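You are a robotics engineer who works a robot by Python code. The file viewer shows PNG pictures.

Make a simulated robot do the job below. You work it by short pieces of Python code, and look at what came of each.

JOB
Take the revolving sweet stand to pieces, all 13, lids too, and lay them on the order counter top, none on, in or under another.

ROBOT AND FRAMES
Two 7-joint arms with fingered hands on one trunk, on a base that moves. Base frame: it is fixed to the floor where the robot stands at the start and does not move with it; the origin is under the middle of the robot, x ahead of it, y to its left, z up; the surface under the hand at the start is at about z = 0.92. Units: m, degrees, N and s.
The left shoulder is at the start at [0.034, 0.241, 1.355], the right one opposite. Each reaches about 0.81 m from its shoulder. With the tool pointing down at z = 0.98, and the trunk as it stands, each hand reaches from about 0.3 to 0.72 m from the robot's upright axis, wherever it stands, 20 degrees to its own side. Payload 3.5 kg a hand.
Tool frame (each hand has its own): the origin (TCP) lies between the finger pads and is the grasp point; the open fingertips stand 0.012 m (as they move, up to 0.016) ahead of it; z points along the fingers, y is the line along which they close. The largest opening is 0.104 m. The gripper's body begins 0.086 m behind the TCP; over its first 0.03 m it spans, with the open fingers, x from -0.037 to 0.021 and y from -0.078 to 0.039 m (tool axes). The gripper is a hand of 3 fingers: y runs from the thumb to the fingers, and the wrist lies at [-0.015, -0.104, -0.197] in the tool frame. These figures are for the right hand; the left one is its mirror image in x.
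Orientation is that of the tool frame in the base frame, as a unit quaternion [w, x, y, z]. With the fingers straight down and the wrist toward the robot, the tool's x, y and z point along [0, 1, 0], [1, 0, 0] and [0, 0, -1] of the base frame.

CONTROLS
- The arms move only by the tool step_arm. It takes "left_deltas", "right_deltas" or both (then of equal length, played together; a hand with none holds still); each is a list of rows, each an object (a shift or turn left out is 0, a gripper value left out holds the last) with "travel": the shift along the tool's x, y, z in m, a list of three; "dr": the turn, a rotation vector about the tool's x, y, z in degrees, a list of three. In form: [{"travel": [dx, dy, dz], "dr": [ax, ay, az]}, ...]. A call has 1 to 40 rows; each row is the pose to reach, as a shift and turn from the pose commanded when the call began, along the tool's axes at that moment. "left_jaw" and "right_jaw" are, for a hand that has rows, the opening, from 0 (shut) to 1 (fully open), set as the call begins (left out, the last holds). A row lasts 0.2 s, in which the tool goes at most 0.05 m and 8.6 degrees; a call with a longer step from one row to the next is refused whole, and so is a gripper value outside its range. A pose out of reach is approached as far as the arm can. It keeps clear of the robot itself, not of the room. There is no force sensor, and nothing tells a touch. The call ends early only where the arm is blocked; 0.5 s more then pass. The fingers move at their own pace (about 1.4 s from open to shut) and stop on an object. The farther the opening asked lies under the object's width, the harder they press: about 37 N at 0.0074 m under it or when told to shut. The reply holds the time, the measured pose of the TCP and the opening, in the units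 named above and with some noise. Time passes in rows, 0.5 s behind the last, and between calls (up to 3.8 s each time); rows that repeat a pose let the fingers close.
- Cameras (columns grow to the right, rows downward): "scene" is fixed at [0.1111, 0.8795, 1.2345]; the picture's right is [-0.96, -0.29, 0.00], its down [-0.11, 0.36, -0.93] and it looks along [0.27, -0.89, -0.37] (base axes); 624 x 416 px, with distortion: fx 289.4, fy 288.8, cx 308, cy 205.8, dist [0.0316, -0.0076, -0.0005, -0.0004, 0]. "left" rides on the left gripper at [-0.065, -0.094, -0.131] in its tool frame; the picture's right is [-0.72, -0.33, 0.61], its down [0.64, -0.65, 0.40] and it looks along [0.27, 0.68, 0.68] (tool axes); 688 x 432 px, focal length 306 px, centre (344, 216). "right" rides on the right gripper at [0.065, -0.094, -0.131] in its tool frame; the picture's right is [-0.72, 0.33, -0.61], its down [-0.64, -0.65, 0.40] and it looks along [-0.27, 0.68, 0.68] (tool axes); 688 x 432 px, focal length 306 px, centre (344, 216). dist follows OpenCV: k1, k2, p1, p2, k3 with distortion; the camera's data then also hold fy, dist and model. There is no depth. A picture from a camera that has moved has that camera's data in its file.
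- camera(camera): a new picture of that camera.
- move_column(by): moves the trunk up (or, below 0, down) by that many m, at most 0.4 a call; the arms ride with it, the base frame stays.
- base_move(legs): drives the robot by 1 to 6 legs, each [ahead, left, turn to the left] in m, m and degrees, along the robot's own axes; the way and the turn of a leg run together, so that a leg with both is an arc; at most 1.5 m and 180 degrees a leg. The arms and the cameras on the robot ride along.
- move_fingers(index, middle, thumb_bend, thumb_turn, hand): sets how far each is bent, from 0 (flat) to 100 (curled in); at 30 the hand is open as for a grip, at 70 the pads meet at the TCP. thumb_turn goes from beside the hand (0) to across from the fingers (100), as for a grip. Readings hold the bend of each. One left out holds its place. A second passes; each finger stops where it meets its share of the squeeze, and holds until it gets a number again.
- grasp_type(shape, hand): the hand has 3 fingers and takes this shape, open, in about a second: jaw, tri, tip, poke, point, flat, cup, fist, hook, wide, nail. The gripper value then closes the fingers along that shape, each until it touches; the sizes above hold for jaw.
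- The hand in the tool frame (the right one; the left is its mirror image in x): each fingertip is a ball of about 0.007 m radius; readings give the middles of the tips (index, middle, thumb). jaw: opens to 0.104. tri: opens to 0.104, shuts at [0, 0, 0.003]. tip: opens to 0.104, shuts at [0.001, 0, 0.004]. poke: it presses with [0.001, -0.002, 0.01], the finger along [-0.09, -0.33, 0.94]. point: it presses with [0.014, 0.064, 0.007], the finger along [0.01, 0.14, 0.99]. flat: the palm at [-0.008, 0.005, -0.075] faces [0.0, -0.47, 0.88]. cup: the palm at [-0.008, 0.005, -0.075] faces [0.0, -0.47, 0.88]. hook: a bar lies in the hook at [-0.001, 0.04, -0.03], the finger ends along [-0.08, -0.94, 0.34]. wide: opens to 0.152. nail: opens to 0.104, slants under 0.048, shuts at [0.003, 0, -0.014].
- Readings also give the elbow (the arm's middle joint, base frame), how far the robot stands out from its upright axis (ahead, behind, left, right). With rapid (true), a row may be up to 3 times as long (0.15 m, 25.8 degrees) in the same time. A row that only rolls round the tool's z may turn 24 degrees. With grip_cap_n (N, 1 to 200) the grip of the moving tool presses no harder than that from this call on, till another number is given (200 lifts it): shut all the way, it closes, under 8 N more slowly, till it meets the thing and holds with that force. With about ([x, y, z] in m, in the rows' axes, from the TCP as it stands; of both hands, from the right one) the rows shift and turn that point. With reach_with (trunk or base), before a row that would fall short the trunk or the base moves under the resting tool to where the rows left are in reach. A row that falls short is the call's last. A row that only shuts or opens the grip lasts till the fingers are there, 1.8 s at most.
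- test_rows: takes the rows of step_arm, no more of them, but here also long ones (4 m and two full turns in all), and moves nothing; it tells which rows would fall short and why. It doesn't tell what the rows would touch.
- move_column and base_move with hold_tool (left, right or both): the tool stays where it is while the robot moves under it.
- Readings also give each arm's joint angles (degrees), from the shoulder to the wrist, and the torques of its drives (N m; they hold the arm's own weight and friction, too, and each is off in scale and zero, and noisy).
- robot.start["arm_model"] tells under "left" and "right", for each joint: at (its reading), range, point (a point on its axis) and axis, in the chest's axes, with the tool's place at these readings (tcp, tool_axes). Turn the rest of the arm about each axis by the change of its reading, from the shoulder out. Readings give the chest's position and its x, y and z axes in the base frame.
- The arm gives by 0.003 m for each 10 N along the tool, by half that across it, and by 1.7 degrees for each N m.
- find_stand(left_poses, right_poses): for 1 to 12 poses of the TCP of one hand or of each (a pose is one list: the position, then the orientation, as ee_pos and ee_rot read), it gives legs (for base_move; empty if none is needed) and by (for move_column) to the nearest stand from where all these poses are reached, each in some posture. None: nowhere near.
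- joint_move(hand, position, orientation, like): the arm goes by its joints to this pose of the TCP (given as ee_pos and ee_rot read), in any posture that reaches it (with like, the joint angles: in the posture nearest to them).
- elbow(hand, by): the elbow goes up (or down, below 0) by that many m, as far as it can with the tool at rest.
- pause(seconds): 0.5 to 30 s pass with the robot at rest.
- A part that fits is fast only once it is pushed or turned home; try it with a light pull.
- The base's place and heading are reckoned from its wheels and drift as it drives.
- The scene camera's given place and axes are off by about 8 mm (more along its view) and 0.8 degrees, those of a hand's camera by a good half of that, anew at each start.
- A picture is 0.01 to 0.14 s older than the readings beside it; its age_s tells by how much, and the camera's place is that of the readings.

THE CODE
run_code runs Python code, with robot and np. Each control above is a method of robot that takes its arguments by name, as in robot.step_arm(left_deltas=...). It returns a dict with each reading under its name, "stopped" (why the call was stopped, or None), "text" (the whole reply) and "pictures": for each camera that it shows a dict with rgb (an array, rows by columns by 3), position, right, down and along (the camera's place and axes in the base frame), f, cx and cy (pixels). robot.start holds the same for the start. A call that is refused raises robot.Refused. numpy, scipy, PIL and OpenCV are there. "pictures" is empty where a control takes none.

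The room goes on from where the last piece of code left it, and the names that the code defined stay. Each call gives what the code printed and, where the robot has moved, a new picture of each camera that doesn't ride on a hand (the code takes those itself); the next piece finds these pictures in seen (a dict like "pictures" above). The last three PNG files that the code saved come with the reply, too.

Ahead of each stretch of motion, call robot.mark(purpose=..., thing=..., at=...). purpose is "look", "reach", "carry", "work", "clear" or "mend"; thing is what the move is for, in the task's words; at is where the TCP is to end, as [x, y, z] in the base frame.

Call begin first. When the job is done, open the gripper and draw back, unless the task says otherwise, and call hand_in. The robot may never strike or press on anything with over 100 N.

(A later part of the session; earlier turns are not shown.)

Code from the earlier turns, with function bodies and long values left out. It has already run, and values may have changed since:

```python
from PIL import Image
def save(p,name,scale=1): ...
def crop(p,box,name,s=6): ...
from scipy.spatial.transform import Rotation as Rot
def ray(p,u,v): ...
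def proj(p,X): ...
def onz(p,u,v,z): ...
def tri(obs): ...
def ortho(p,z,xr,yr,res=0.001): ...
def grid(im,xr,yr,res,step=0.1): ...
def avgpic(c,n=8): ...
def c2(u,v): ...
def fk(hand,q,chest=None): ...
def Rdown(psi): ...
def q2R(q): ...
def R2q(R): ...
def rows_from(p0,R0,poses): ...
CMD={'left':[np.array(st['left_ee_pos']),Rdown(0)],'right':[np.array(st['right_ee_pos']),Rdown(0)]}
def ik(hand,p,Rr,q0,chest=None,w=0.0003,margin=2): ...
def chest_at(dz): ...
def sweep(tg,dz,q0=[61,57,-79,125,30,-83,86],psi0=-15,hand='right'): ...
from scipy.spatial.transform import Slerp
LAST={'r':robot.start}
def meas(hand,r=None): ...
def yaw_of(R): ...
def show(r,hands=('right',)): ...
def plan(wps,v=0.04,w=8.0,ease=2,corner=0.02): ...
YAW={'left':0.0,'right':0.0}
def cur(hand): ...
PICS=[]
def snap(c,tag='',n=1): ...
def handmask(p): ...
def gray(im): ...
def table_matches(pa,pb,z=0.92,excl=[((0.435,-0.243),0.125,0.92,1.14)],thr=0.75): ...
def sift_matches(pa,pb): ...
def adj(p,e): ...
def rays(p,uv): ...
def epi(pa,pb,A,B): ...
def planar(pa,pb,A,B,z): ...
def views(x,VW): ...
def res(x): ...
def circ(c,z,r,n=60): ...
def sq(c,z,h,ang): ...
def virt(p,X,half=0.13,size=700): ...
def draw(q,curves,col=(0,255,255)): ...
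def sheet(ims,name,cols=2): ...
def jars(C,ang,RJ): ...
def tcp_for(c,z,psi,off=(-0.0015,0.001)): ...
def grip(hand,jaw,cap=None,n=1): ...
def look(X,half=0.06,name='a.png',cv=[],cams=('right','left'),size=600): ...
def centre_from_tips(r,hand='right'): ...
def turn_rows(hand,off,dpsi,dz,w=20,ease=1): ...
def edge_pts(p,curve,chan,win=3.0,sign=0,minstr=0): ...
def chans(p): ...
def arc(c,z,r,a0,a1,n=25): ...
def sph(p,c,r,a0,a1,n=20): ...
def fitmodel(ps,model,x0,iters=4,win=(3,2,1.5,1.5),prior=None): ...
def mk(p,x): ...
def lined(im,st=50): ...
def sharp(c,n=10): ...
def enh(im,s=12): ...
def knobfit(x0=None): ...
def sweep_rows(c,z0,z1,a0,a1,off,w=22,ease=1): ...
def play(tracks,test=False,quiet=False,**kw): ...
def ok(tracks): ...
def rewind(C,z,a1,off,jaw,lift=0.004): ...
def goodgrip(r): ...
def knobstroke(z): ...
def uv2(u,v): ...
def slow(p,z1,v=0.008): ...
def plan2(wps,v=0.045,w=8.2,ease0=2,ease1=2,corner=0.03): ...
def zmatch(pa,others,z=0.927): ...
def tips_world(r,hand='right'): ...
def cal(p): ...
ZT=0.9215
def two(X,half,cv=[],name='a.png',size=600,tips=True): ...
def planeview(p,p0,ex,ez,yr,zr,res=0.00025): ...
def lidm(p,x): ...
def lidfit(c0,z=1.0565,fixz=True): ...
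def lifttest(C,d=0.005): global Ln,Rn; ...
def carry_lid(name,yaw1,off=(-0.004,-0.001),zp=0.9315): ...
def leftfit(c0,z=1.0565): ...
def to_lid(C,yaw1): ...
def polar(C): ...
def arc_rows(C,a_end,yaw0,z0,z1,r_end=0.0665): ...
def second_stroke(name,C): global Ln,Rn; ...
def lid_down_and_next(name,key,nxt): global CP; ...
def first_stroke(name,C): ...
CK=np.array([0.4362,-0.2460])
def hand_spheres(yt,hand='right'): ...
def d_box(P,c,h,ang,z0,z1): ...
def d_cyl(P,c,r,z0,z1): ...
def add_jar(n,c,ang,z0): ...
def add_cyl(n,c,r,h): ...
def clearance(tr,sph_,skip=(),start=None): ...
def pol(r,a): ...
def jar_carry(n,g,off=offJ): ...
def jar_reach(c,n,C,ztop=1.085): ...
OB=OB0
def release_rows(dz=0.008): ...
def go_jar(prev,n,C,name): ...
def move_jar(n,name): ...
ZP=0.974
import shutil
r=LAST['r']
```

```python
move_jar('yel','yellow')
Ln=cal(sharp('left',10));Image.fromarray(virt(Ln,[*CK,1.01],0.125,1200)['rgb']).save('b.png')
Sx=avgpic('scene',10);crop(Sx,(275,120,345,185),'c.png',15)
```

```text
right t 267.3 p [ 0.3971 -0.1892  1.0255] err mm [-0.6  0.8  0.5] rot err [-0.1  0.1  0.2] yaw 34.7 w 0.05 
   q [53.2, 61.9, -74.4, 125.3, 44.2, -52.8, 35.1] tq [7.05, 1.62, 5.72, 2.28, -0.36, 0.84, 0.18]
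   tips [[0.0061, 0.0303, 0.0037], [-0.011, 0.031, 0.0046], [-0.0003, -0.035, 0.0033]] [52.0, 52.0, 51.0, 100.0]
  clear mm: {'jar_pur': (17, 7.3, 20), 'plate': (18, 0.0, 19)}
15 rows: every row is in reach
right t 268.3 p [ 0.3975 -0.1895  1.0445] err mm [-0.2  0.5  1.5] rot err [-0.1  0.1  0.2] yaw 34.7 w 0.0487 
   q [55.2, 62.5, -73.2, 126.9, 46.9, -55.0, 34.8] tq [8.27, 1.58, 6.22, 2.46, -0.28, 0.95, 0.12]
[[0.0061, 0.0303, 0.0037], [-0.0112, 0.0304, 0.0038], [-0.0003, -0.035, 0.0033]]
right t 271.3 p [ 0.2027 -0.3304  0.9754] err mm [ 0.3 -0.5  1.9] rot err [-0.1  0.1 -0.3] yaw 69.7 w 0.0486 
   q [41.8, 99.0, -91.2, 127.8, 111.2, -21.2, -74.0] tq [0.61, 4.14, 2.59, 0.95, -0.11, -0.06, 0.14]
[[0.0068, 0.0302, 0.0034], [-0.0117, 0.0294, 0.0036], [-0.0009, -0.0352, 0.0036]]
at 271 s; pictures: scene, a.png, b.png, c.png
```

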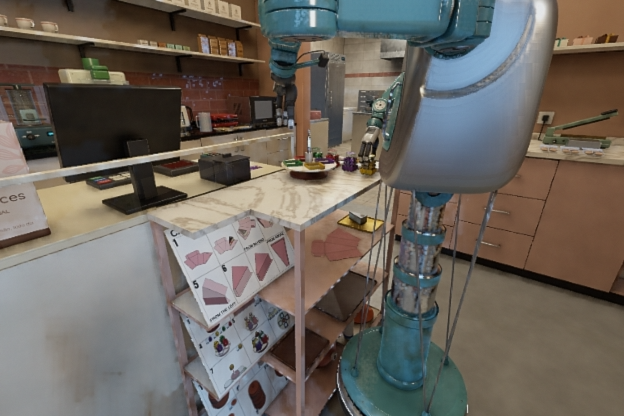

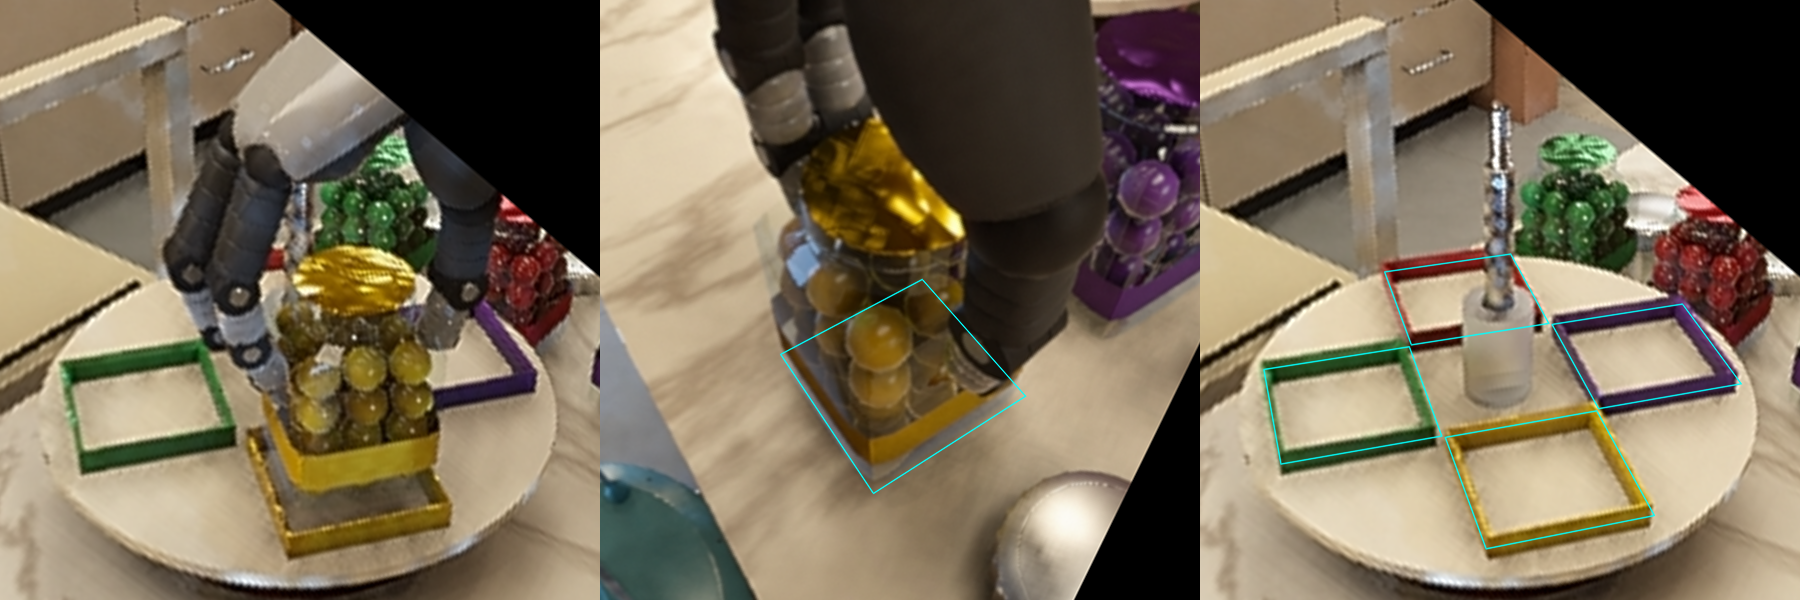

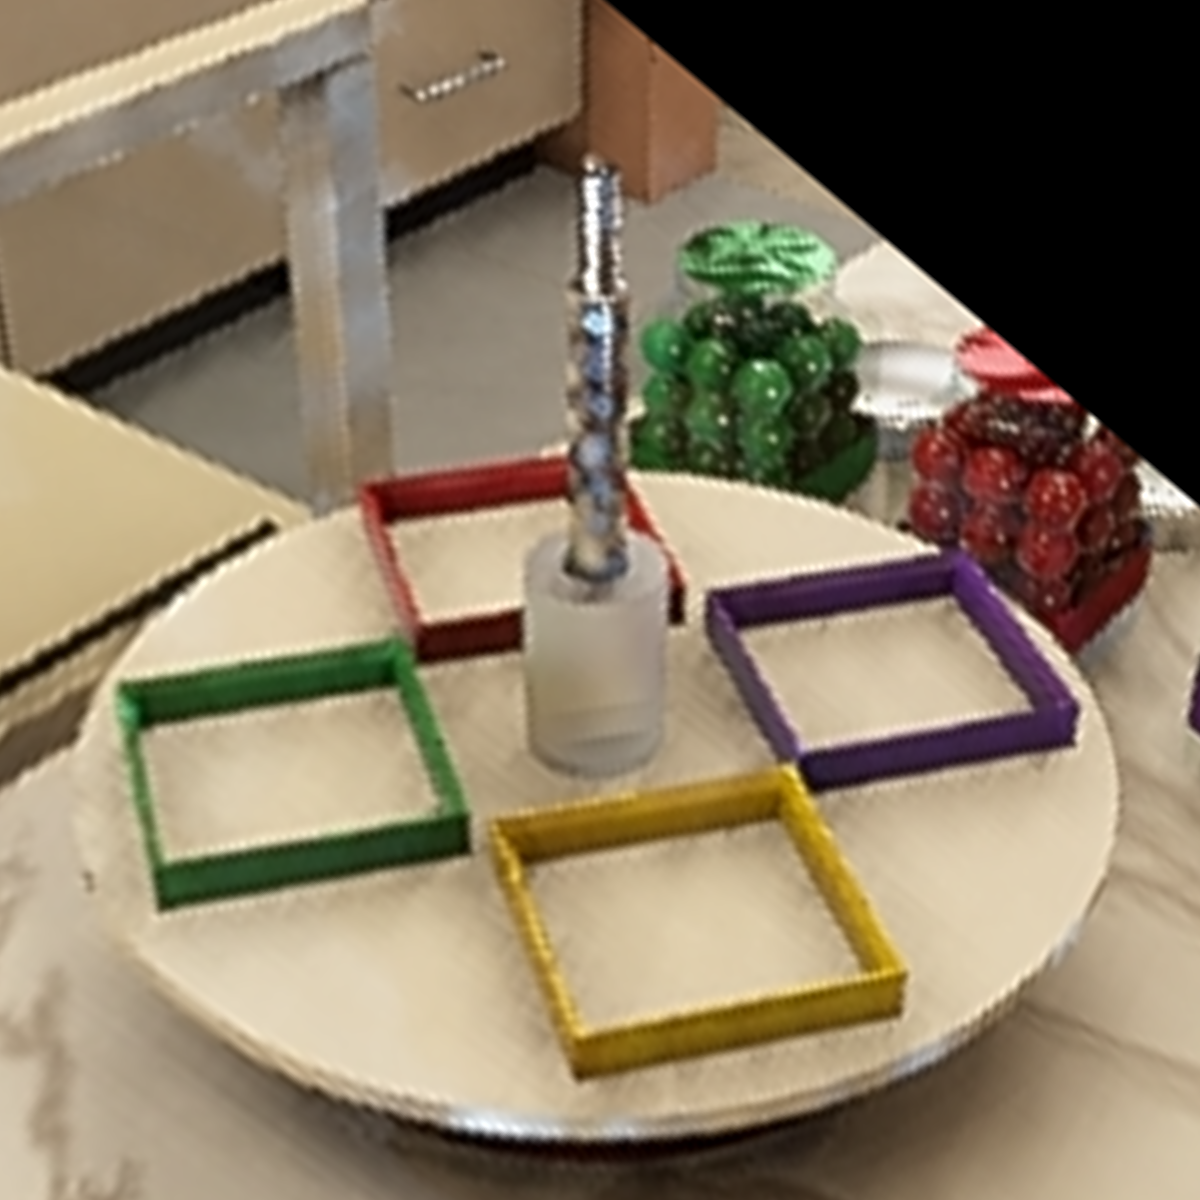

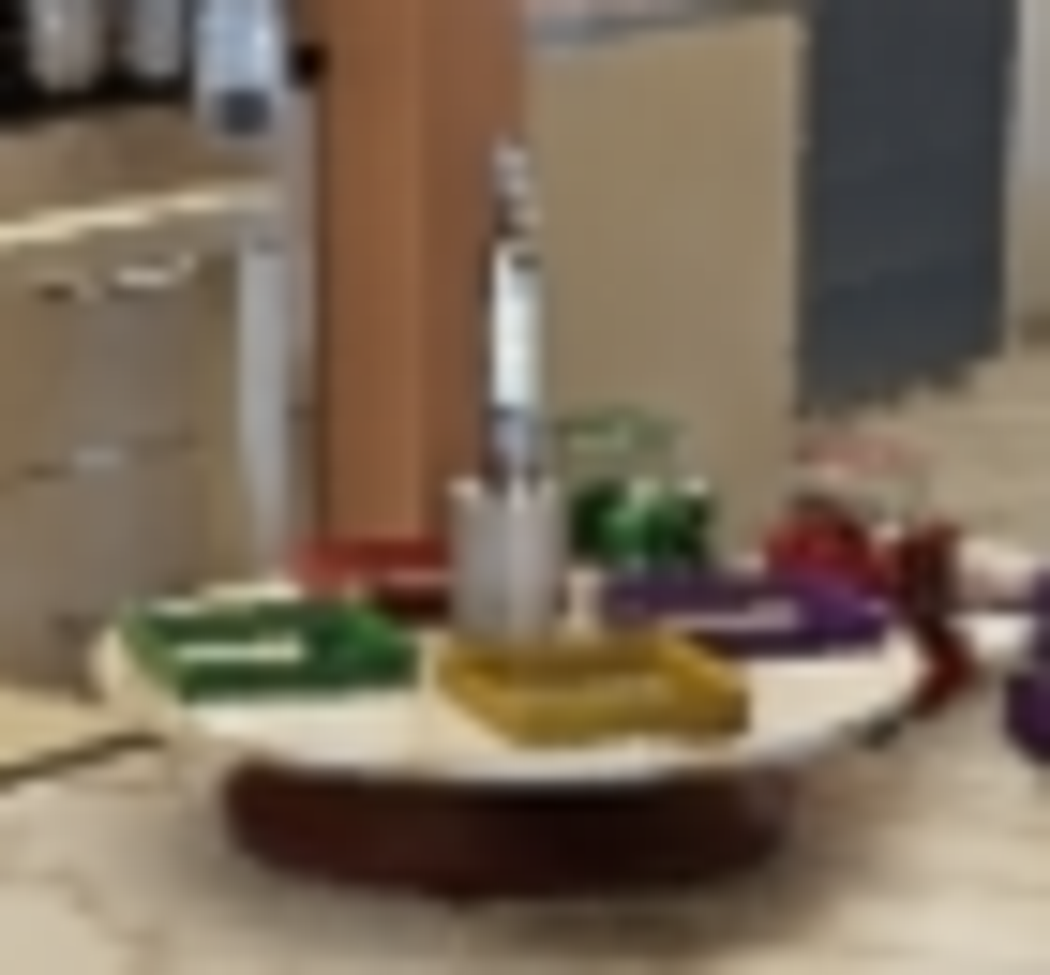

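```python
Rs=[p for p in PICS if p['cam']=='right'];Ls=[p for p in PICS if p['cam']=='left']
cand=[]
for i,p in enumerate(Rs):
    if i<45: continue
    q=cal(p);uv=proj(q,[*CK,1.014])[0]
    if 20<uv[0]<660 and 20<uv[1]<410 and handmask(q)[int(uv[1]),int(uv[0])] and (np.array([*CK,1.014])-q['position'])@q['along']>0.05: cand.append(i)
print(cand,len(Rs))
cv=[circ(CK,1.014,0.0145),circ(CK,0.972,0.0145),circ(CK,1.0825,0.006),circ(CK,1.108,0.004)]
use=[cal(Rs[i]) for i in cand[-7:]]+[cal(Ls[-1])]
sheet([draw(virt(q,[*CK,1.035],0.08,450),cv) for q in use],'a.png',4)
def Rside(hand,az,th):
    a=np.array([np.cos(np.radians(az)),np.sin(np.radians(az)),0]);t=np.radians(th);Z=np.array([0,0,1.])
    z=a*np.cos(t)-Z*np.sin(t);w=a*np.sin(t)+Z*np.cos(t);x=w if hand=='right' else -w
    return np.stack([x,np.cross(z,x),z],1)
PT=uv2(-0.165,0.47);print(PT)
ql=np.array(LAST['r']['left_joint angles']);print(ql)
for az in (-60,-80,-100,-120):
    Rg=Rside('left',az,45);q=ql.copy();out=[]
    p0,R0=CMD['left'];sl=Slerp([0,1],Rot.from_matrix([R0,Rg]))
    for s in (0.33,0.66,1): q,e=ik('left',p0+s*(np.array([*CK,1.003])-p0),sl(s).as_matrix(),q)
    out.append((np.round(q).tolist(),round(e,3)))
    for p in ([*CK,1.17],[*PT,1.16],[*PT,0.955]):
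        q,e=ik('left',np.array(p),Rg,q);out.append((np.round(q).tolist(),round(e,3)))
    print(az,'turn',np.degrees(Rot.from_matrix(R0.T@Rg).magnitude()));[print('   ',o) for o in out]
```

```text
[46, 47, 48, 51, 52, 54, 55, 56, 58, 60, 62, 64, 67, 68] 73
[ 0.4981 -0.0057]
[  88.5   50.   -86.4  122.3 -100.1   55.6 -165.3]
-60 turn 98.42105811814942
    ([70.0, -21.0, -112.0, 68.0, -162.0, 69.0, -19.0], np.float64(0.09))
    ([82.0, -20.0, -93.0, 82.0, -155.0, 89.0, -31.0], np.float64(0.0))
    ([101.0, 23.0, -113.0, 118.0, -151.0, 71.0, -18.0], np.float64(0.0))
    ([91.0, -2.0, -145.0, 94.0, -162.0, 61.0, 14.0], np.float64(0.093))
-80 turn 81.63458567991715
    ([80.0, -19.0, -125.0, 72.0, -162.0, 52.0, -15.0], np.float64(0.0))
    ([97.0, -12.0, -105.0, 89.0, -144.0, 62.0, -30.0], np.float64(0.0))
    ([101.0, 32.0, -113.0, 115.0, -152.0, 45.0, -37.0], np.float64(0.0))
    ([13.0, 2.0, -24.0, 91.0, -162.0, 45.0, -134.0], np.float64(0.019))
-100 turn 66.28378271594687
    ([48.0, -7.0, -76.0, 70.0, -162.0, 38.0, -92.0], np.float64(0.0))
    ([62.0, -7.0, -68.0, 87.0, -150.0, 61.0, -91.0], np.float64(0.0))
    ([49.0, 26.0, -45.0, 105.0, -126.0, 61.0, -120.0], np.float64(0.0))
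    ([35.0, 22.0, -54.0, 81.0, -125.0, 32.0, -141.0], np.float64(0.0))
-120 turn 53.647435275562884
    ([59.0, -8.0, -85.0, 55.0, -106.0, 25.0, -141.0], np.float64(0.0))
    ([75.0, -3.0, -78.0, 75.0, -112.0, 42.0, -118.0], np.float64(0.0))
    ([66.0, 30.0, -64.0, 88.0, -88.0, 50.0, -151.0], np.float64(0.0))
    ([50.0, 23.0, -70.0, 69.0, -90.0, 34.0, -170.0], np.float64(0.098))
at 271 s; pictures: a.png
```

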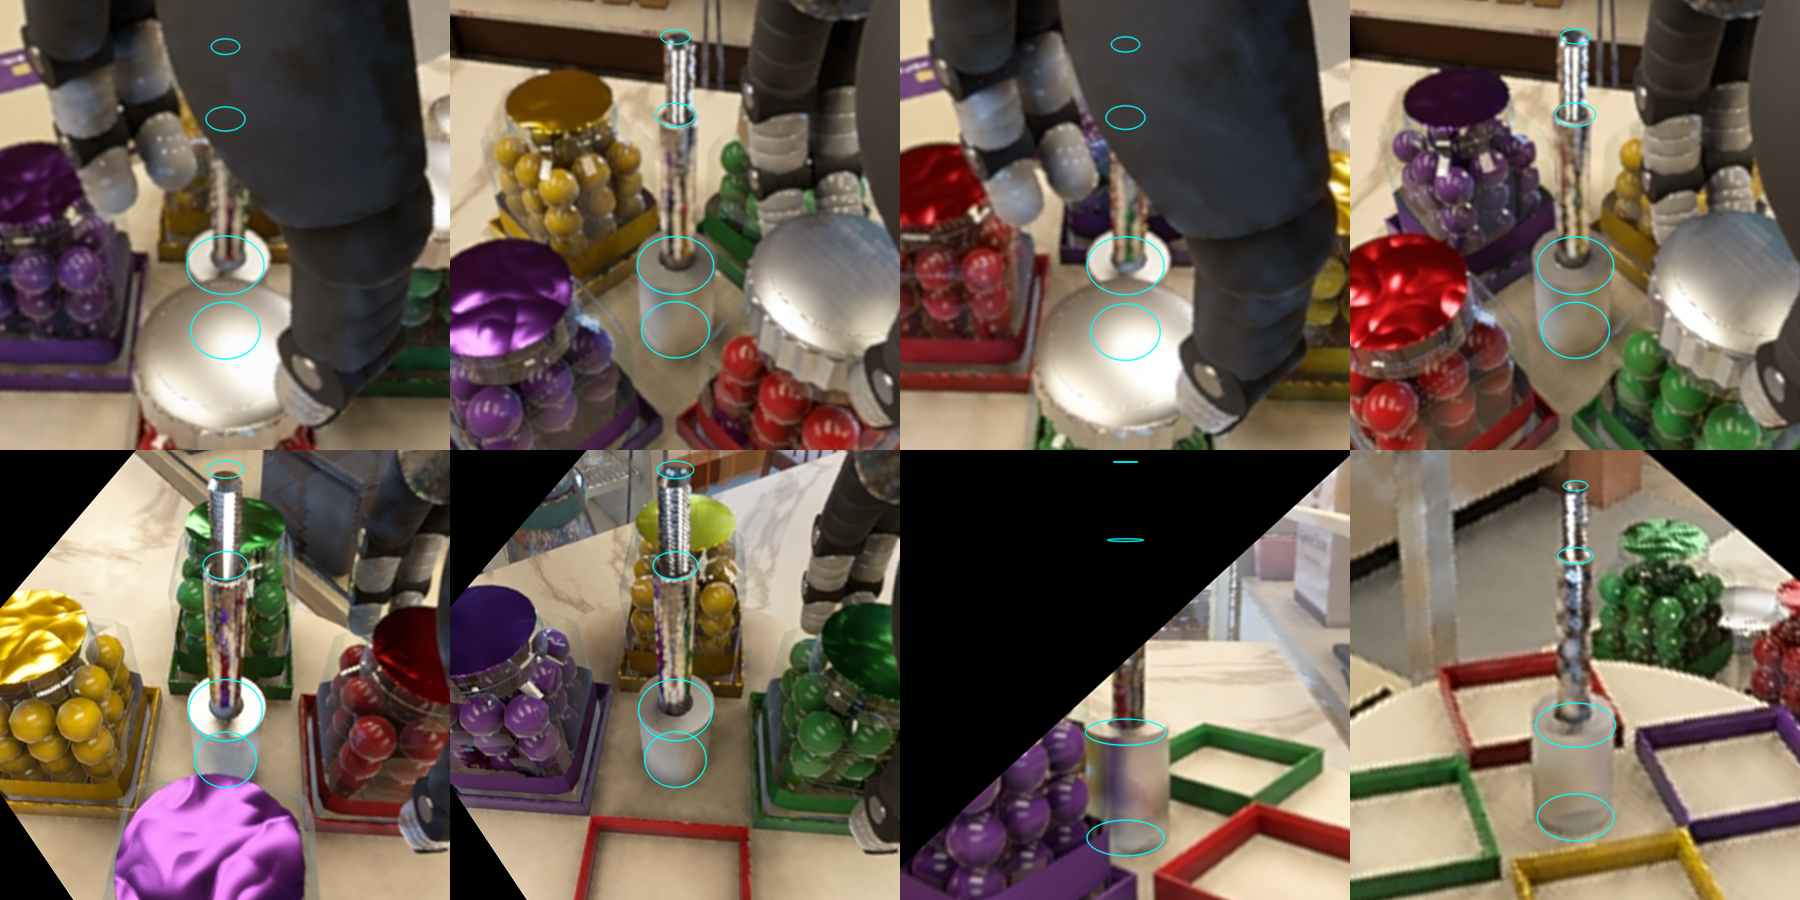

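```python
CK=np.array([0.4364,-0.2460])
CMD['left'][0]=CMD['left'][0]+[-0.0008,-0.002,0.001]
def planR(wps,v=0.042,w=8.0,ease0=2,ease1=2,corner=0.03):
    """wps: (p,R) list; R's within 180 deg of the first"""
    R0=wps[0][1]
    W=np.array([[*p,*np.degrees(Rot.from_matrix(R0.T@Rr).as_rotvec())] for p,Rr in wps])
    m=lambda D:np.maximum(np.linalg.norm(np.diff(D[:,:3],axis=0),axis=1)/v,np.linalg.norm(np.diff(D[:,3:],axis=0),axis=1)/w)+1e-9
    s=np.r_[0,np.cumsum(m(W))];ds=0.02;k=int(corner/v/ds);ss=np.arange(-k*ds,s[-1]+k*ds+ds,ds)
    D=np.stack([np.interp(ss,s,W[:,j]) for j in range(6)],1)
    if k>0:
        Dp=np.vstack([np.repeat(D[:1],k,0),D,np.repeat(D[-1:],k,0)])
        D=np.stack([np.convolve(Dp[:,j],np.ones(2*k+1)/(2*k+1),'valid') for j in range(6)],1)
    s2=np.r_[0,np.cumsum(m(D))];n=1
    while True:
        sp=np.array([min(1,(i+1)/(ease0+1),(n-i)/(ease1+1)) for i in range(n)])
        if sp.sum()>=s2[-1]: break
        n+=1
    u=np.cumsum(sp)/sp.sum()*s2[-1];O=np.stack([np.interp(u,s2,D[:,j]) for j in range(6)],1);O[-1]=W[-1]
    return [(x[:3],R0@Rot.from_rotvec(np.radians(x[3:])).as_matrix()) for x in O]
def playR(tracks,test=False,**kw):
    n=max(len(t) for t in tracks.values());args={}
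    for h,t in tracks.items():
        t=list(t)+[t[-1]]*(n-len(t));args[h+'_deltas']=rows_from(*CMD[h],t)
    if test:
        r=robot.test_rows(**args);print(n,'rows:',r['text']);return 'fall short' not in r['text']
    r=robot.step_arm(**args,**kw);LAST['r']=r
    for h,t in tracks.items():
        CMD[h]=[np.array(t[-1][0]),t[-1][1]];y=yaw_of(t[-1][1]);YAW[h]=y+360*round((YAW[h]-y)/360)
    show(r,tuple(tracks))
    if r['stopped']: print(r['text'])
    return r
def Y2R(tr): return [(np.array(x[:3]),Rdown(x[3])) for x in tr]
def clearR(tr,sph_,skip=()):
    out={}
    for k in range(len(tr)):
        for f_ in (0,0.5):
            if f_ and k==len(tr)-1: continue
            P=tr[k][0]+sph_[:,:3]@tr[k][1].T
            if f_: P=0.5*(P+tr[k+1][0]+sph_[:,:3]@tr[k+1][1].T)
            for n,f in list(OB.items())+[('table',lambda P:P[:,2]-ZT)]:
                if n in skip: continue
                d=f(P)-sph_[:,3];i=d.argmin()
                if d[i]<out.get(n,(9,))[0]: out[n]=(d[i],k+f_,i)
    print('  clear mm:',{n:(int(round(v[0]*1000)),v[1],int(v[2])) for n,v in sorted(out.items(),key=lambda a:a[1][0]) if v[0]<0.025})
OB['plate']=lambda P:d_cyl(P,CK,0.112,0.964,0.984)
RG=Rside('left',-100,45)
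GH=np.array([*CK,1.0005])-RG@np.array([0.0015,0,0.002])
print('tips z',[(GH+RG@np.array(t))[2] for t in ([-0.006,0.02,0.004],[0.011,0.02,0.004],[0,-0.02,0.003])])
pre=GH-RG[:,2]*0.065
trL=planR([tuple(CMD['left']),(GH-RG[:,2]*0.15,RG),(pre,RG)])
full=trL+planR([(pre,RG),(GH,RG)],v=0.02)
clearR(full,hand_spheres(0.032,'left'))
up=planR([(GH,RG),(GH+[0,0,0.165],RG),(np.array([*PT,1.15]),RG),(np.array([*PT,0.955]),RG)],v=0.049,ease0=0,ease1=0)
playR({'left':(full+up)[:40]},test=True);print(len(full),len(up))
c=cur('right');rel=release_rows()
trR=np.vstack([rel,plan2([rel[-1],[c[0],c[1],1.05,66],[0.27,-0.40,1.14,30]],ease0=1)])
clearance(trR[2:],hand_spheres(0.043));playR({'right':Y2R(trR),'left':trL},test=True)
```

```text
tips z [np.float64(1.004389087296526), np.float64(0.9923682720163546), np.float64(1.0008535533905931)]
  clear mm: {'plate': (0, 18, 5), 'hub': (8, 17.5, 10), 'post': (16, 17.5, 10)}
31 rows: every row is in reach
left fingertips at the last pose, as now bent (base frame): [[0.555, -0.021, 0.957], [0.558, -0.01, 0.944], [0.44, 0.004, 0.953]]
19 12
  clear mm: {'jar_yel': (3, 0.2, 10)}
13 rows: every row is in reach
left fingertips at the last pose, as now bent (base frame): [[0.501, -0.216, 1.051], [0.504, -0.205, 1.038], [0.387, -0.19, 1.047]]
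right fingertips at the last pose, as now bent (base frame): [[0.293, -0.38, 1.137], [0.302, -0.396, 1.136], [0.24, -0.419, 1.137]]
at 271 s; pictures: scene
```

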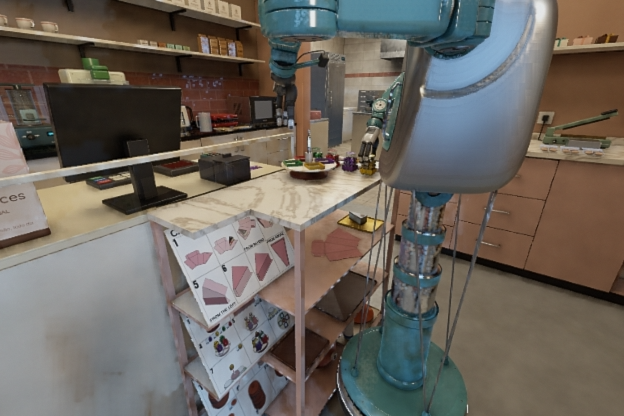

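```python
GH=np.array([*CK,1.003])-RG@np.array([0.0015,0,0.002]);pre=GH-RG[:,2]*0.065
trL=planR([tuple(CMD['left']),(GH-RG[:,2]*0.15,RG),(pre,RG)])
robot.mark(purpose='reach',thing='revolving tray of the sweet stand',at=[float(x) for x in GH])
r=playR({'right':Y2R(trR),'left':trL},right_jaw=0.72,left_jaw=0.48)
print(r['left_fingertips'],r['left_elbow'])
Ln=cal(sharp('left',4));Rn=cal(sharp('right',4))
def hubm(p,x,ztop=1.015):
    c=x[:2];d=p['position'][:2]-c;a=np.degrees(np.arctan2(d[1],d[0]))
    side=lambda s:np.array([[c[0]+0.0148*np.cos(np.radians(a+s*86)),c[1]+0.0148*np.sin(np.radians(a+s*86)),z] for z in np.linspace(ztop-0.036,ztop-0.003,12)])
    return [arc(c,ztop,0.0148,a+30,a+150,14),arc(c,ztop,0.0148,a-150,a-30,14),side(1),side(-1),arc(c,ztop-0.042,0.0148,a-60,a+60,14)]
cv=[circ(CK,1.015,0.0148),circ(CK,0.973,0.0148),circ(CK,1.0825,0.006),circ(CK,1.108,0.004)]
ims=[]
for q in (Ln,Rn):
    v=virt(q,[*CK,1.02],0.09,750);ims.append(draw(v,cv+[sph(v,t,0.007,0,360,40) for t in tips_world(r,'left')]))
sheet(ims,'a.png');save(Rn,'b.png',2)
```

```text
right t 274.3 p [ 0.2707 -0.3996  1.1418] err mm [0.7 0.4 1.8] rot err [-0.3 -0.2 -0.2] yaw 29.8 w 0.0744 
   q [44.3, 123.1, -66.3, 135.8, 112.6, -24.8, -27.1] tq [0.93, 4.37, 4.46, -0.36, 0.3, 0.69, 0.13]
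left t 274.3 p [ 0.445  -0.1983  1.0506] err mm [ 0.6  2.1 -0.8] rot err [ 0.3 -0.1 -0. ] yaw -10.0 w 0.0495 
   q [54.8, 3.8, -78.9, 84.4, -155.6, 43.2, -87.0] tq [11.41, -4.19, 4.79, 4.3, -0.31, -1.05, 0.14]
[[-0.0057, 0.0314, 0.0039], [0.011, 0.0323, 0.0028], [-0.0005, -0.0315, 0.002]] [0.2782, 0.2311, 1.1833]
at 274 s; pictures: scene, a.png, b.png
```

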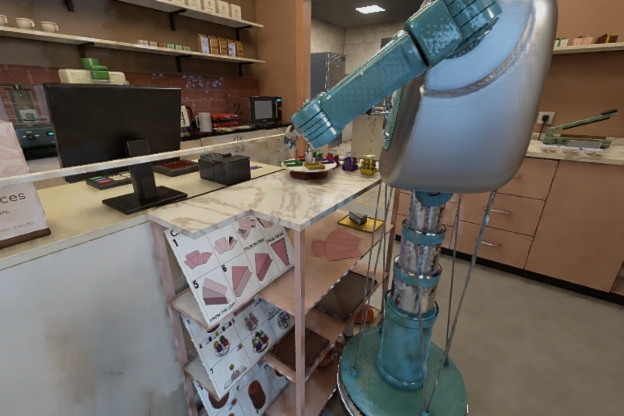

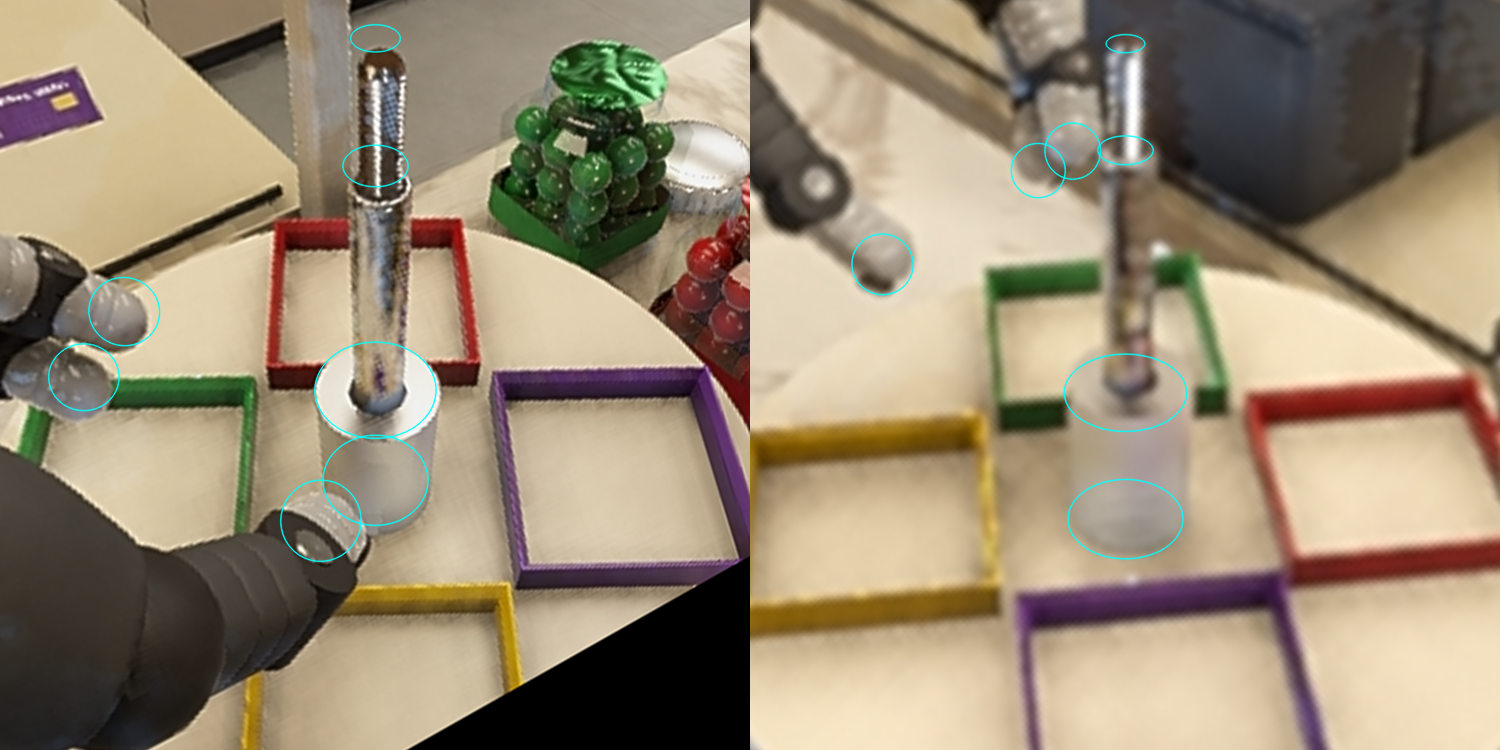

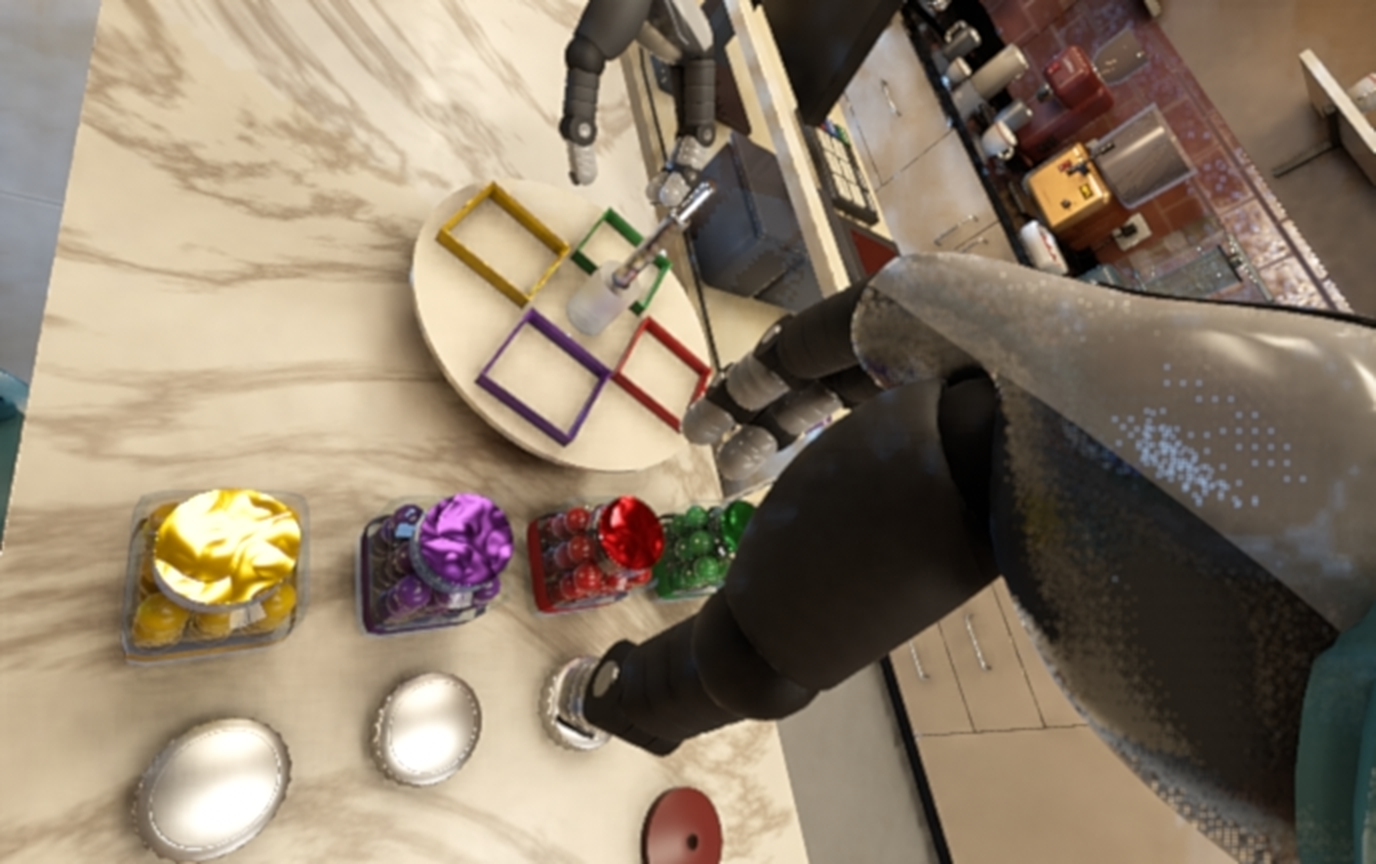

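```python
CMD['left'][0]=CMD['left'][0]+[0.0004,0.0015,-0.0004]
r=playR({'left':planR([tuple(CMD['left']),(GH,RG)],v=0.022,ease0=1,ease1=2,corner=0)})
def twoL(X,half,cv=[],name='a.png'):
    global Ln,Rn
    Ln=cal(sharp('left',3));Rn=cal(sharp('right',3));ims=[]
    for q in (Ln,Rn):
        v=virt(q,X,half,700);ims.append(draw(v,cv+[sph(v,t,0.007,0,360,40) for t in tips_world(LAST['r'],'left')]))
    sheet(ims,name)
twoL([*CK,1.01],0.06,cv)
```

```text
left t 275.8 p [ 0.4357 -0.2472  1.0048] err mm [-0.8 -1.5 -0.7] rot err [ 0.3 -0.1 -0. ] yaw -10.0 w 0.0495 
   q [54.6, -6.2, -86.6, 68.6, -161.5, 34.9, -78.8] tq [11.87, -5.41, 4.16, 4.16, -0.19, -1.0, 0.05]
at 276 s; pictures: scene, a.png
```

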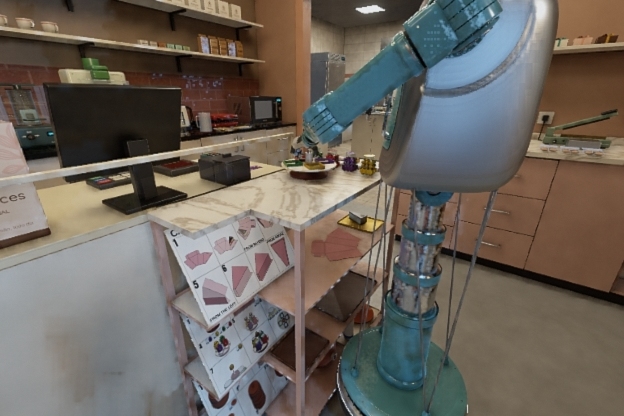

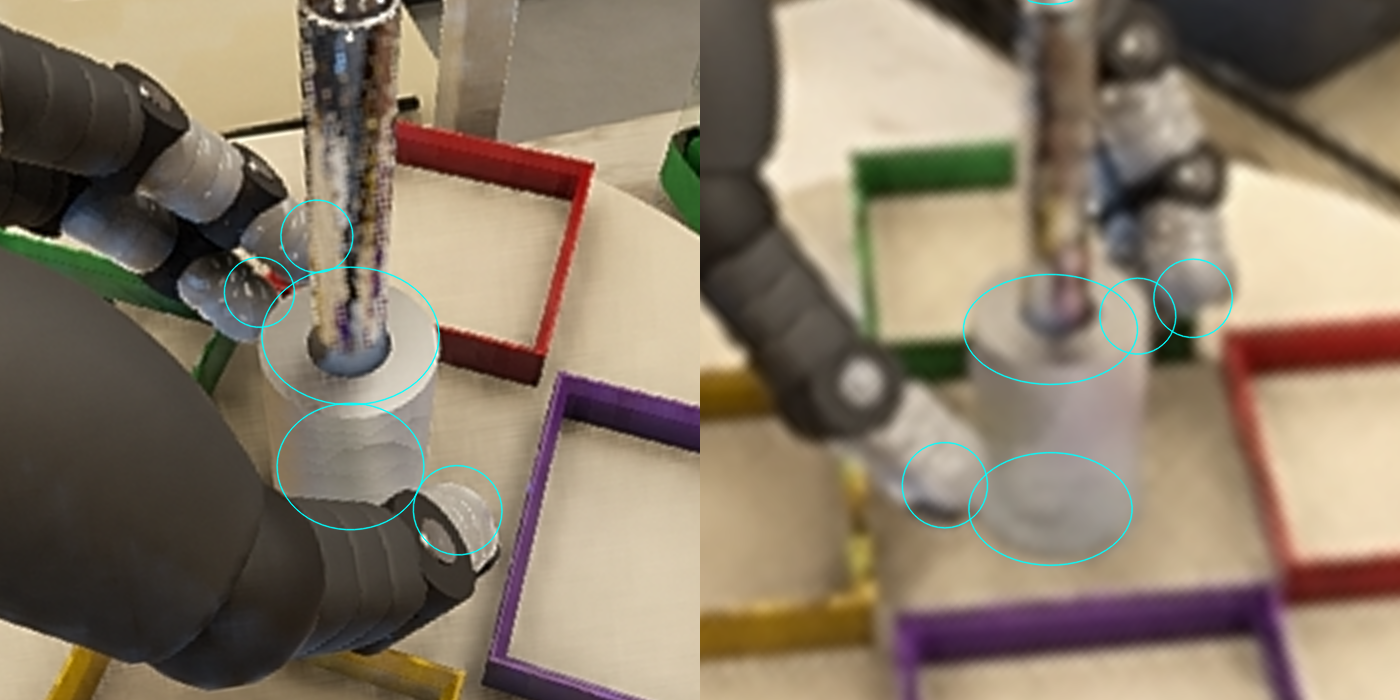

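```python
robot.mark(purpose='carry',thing='revolving tray of the sweet stand',at=[*map(float,PT),0.96])
r=playR({'left':[tuple(CMD['left'])]*2},left_jaw=0.0,grip_cap_n=25);print(r['left_fingertips'])
t=np.array(r['left_fingertips'])
if 0.018<r['left_width']<0.032 and abs(t[0,0])<0.009 and abs(t[2,0])<0.003:
    p0=CMD['left'][0]
    r=playR({'left':[(p0+[0,0,d],RG) for d in (0.002,0.006,0.012)]});print(r['left_fingertips'])
twoL([*CK,1.01],0.13,cv+[circ(CK,0.973,0.112)])
```

```text
left t 277.9 p [ 0.4359 -0.2475  1.0051] err mm [-0.6 -1.8 -0.4] rot err [ 0.3 -0.1 -0. ] yaw -10.0 w 0.0225 
   q [54.6, -6.2, -86.6, 68.6, -161.5, 35.0, -78.9] tq [11.38, -4.77, 4.04, 4.61, -0.17, -0.77, 0.1]
[[-0.0051, 0.0175, 0.0039], [0.0103, 0.0185, 0.0029], [-0.0004, -0.0197, 0.0037]]
left t 278.8 p [ 0.4357 -0.247   1.0152] err mm [-0.8 -1.3 -2.3] rot err [ 0.4 -0.  -0.1] yaw -10.1 w 0.0214 
   q [55.7, -5.8, -86.3, 70.4, -160.4, 36.6, -79.0] tq [13.79, -5.25, 6.4, 5.07, -0.53, -1.52, 0.27]
[[-0.0047, 0.0169, 0.0037], [0.0103, 0.0185, 0.0029], [-0.0004, -0.0197, 0.0037]]
at 279 s; pictures: scene, a.png
```

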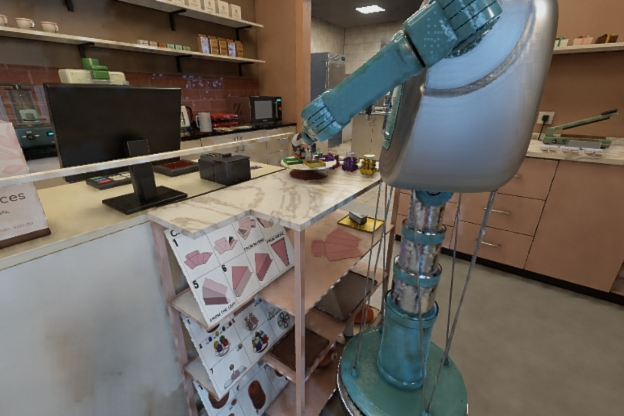

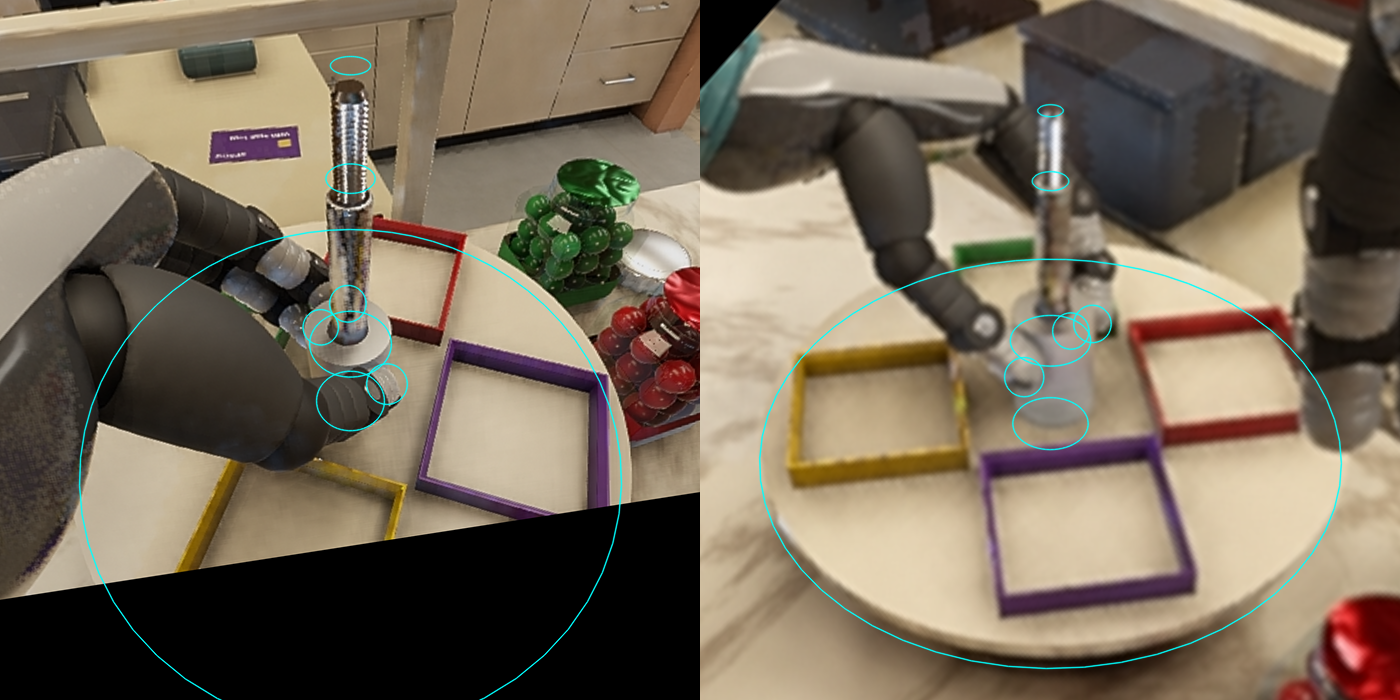

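```python
p0=CMD['left'][0]
r=playR({'left':planR([(p0,RG),(p0+[0,0,0.085],RG)],v=0.016,ease0=1,ease1=0,corner=0)});print(r['left_fingertips'])
twoL([*CK,1.04],0.14,[circ(CK,1.108,0.004)])
crop(avgpic('scene',6),(270,105,350,185),'b.png',12)
```

```text
left t 280.5 p [ 0.4357 -0.2468  1.1021] err mm [-0.8 -1.1 -0.4] rot err [0.4 0.1 0. ] yaw -10.0 w 0.0211 
   q [66.8, -3.7, -86.1, 81.4, -151.6, 46.3, -76.0] tq [14.58, -4.14, 8.17, 4.15, -0.95, -1.79, 0.36]
[[-0.0047, 0.0169, 0.0037], [0.0103, 0.0185, 0.0029], [-0.0008, -0.0201, 0.002]]
at 280 s; pictures: scene, a.png, b.png
```

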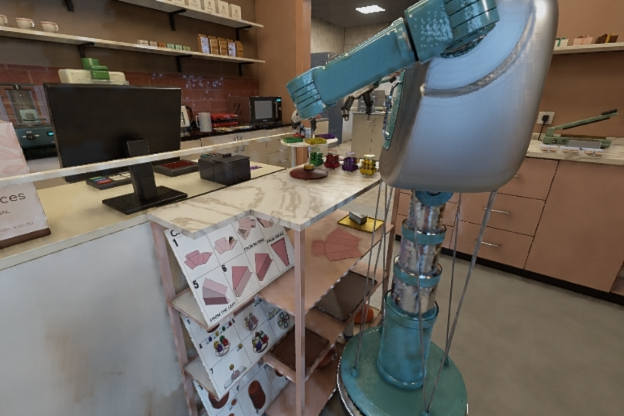

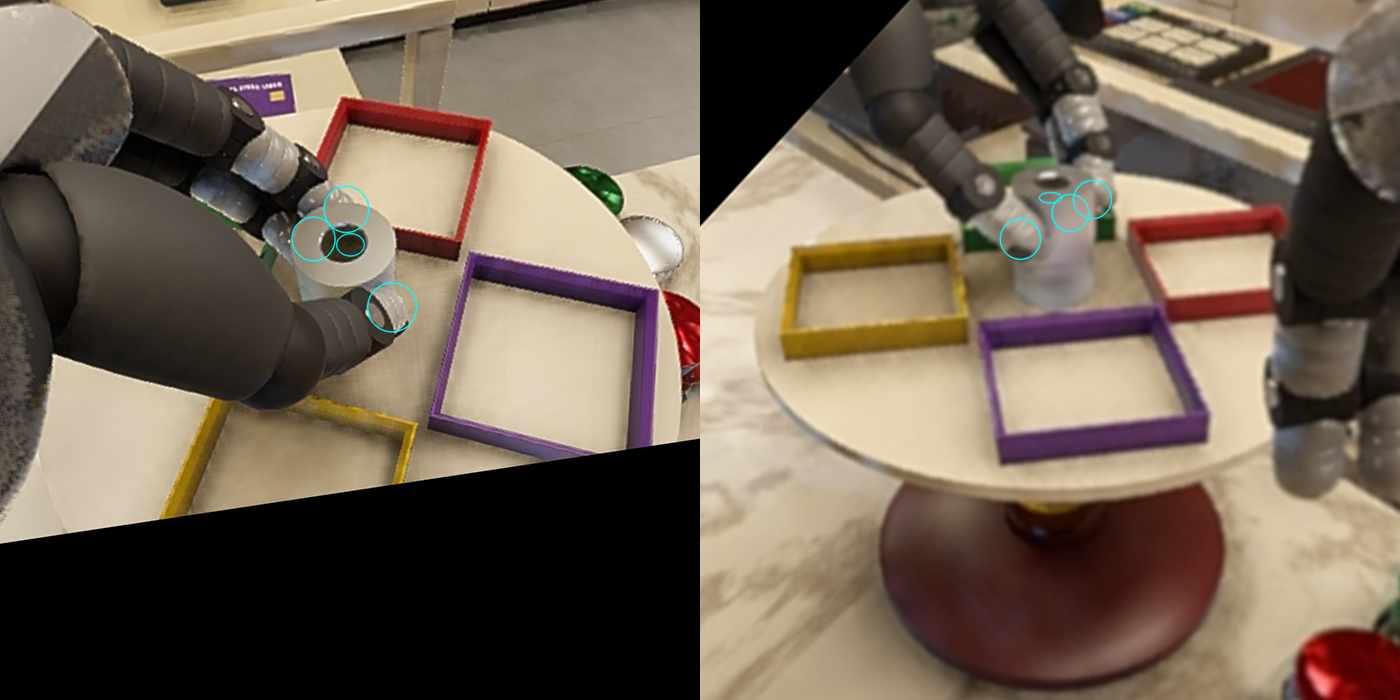

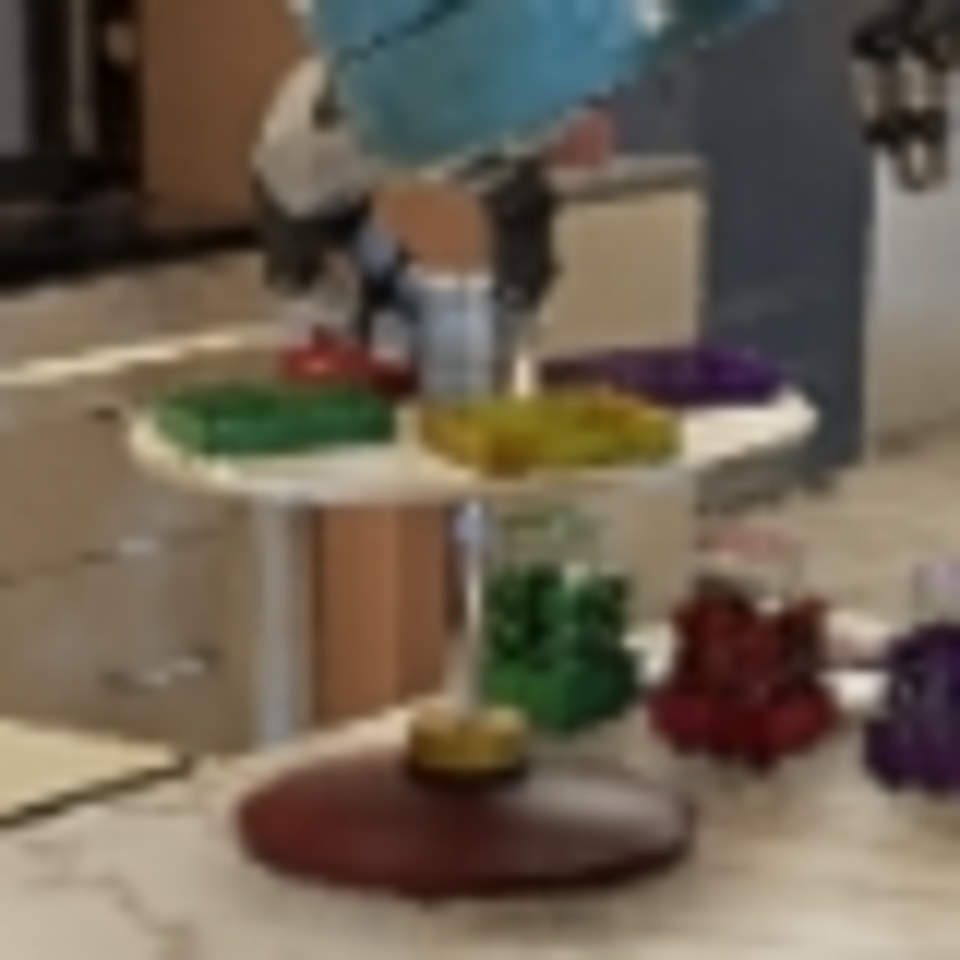

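```python
p0=CMD['left'][0];up=np.array([p0[0],p0[1],1.160])
t1=planR([(p0,RG),(up,RG)],v=0.02,ease0=1,ease1=0,corner=0)
d=np.array([*PT,0.985]);mid=up+(np.array([*PT,1.16])-up)*0.58
t2=planR([(up,RG),(up+[0,0,0.012],RG),(mid+[0,0,0.008],RG),(np.array([*PT,1.08]),RG),(d,RG)],v=0.034,ease0=0,ease1=2,corner=0.02)
t3=[(np.array([*PT,z]),RG) for z in (0.976,0.969,0.963)]
for p,_ in t1+t2: print(np.round(p,3),round(np.linalg.norm(p[:2]-CK),3),end=';')
if playR({'left':t1+t2+t3},test=True):
    r=playR({'left':t1+t2+t3});print(r['left_fingertips'])
twoL([*PT,0.94],0.15,[circ(PT,ZT+0.008,0.112)])
v=virt(Rn,[*CK,0.99],0.12,1000);Image.fromarray(v['rgb']).save('b.png')
crop(avgpic('scene',6),(215,115,345,215),'c.png',9)
```

```text
[ 0.436 -0.246  1.111] 0.0;[ 0.436 -0.246  1.127] 0.0;[ 0.436 -0.246  1.144] 0.0;[ 0.436 -0.246  1.16 ] 0.0;[ 0.443 -0.221  1.171] 0.026;[ 0.451 -0.19   1.17 ] 0.058;[ 0.458 -0.16   1.17 ] 0.089;[ 0.466 -0.129  1.169] 0.12;[ 0.474 -0.1    1.161] 0.15;[ 0.48  -0.077  1.142] 0.175;[ 0.486 -0.053  1.122] 0.199;[ 0.492 -0.03   1.101] 0.223;[ 0.497 -0.01   1.079] 0.244;[ 0.498 -0.006  1.048] 0.248;[ 0.498 -0.006  1.016] 0.248;[ 0.498 -0.006  0.995] 0.248;[ 0.498 -0.006  0.985] 0.248;20 rows: every row is in reach
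left fingertips at the last pose, as now bent (base frame): [[0.514, -0.015, 0.964], [0.517, -0.004, 0.953], [0.478, -0.004, 0.962]]
left t 284.8 p [ 0.4977 -0.0068  0.9629] err mm [-0.4 -1.1 -0.1] rot err [ 0.3 -0.1 -0.1] yaw -10.1 w 0.0212 
   q [58.4, 28.7, -91.9, 80.6, -135.1, 13.6, -101.6] tq [12.83, -0.29, 6.54, 3.78, -0.03, -1.83, 0.3]
[[-0.0047, 0.0169, 0.0037], [0.012, 0.0181, 0.0026], [0.0012, -0.0193, 0.0025]]
at 285 s; pictures: scene, a.png, b.png, c.png
```

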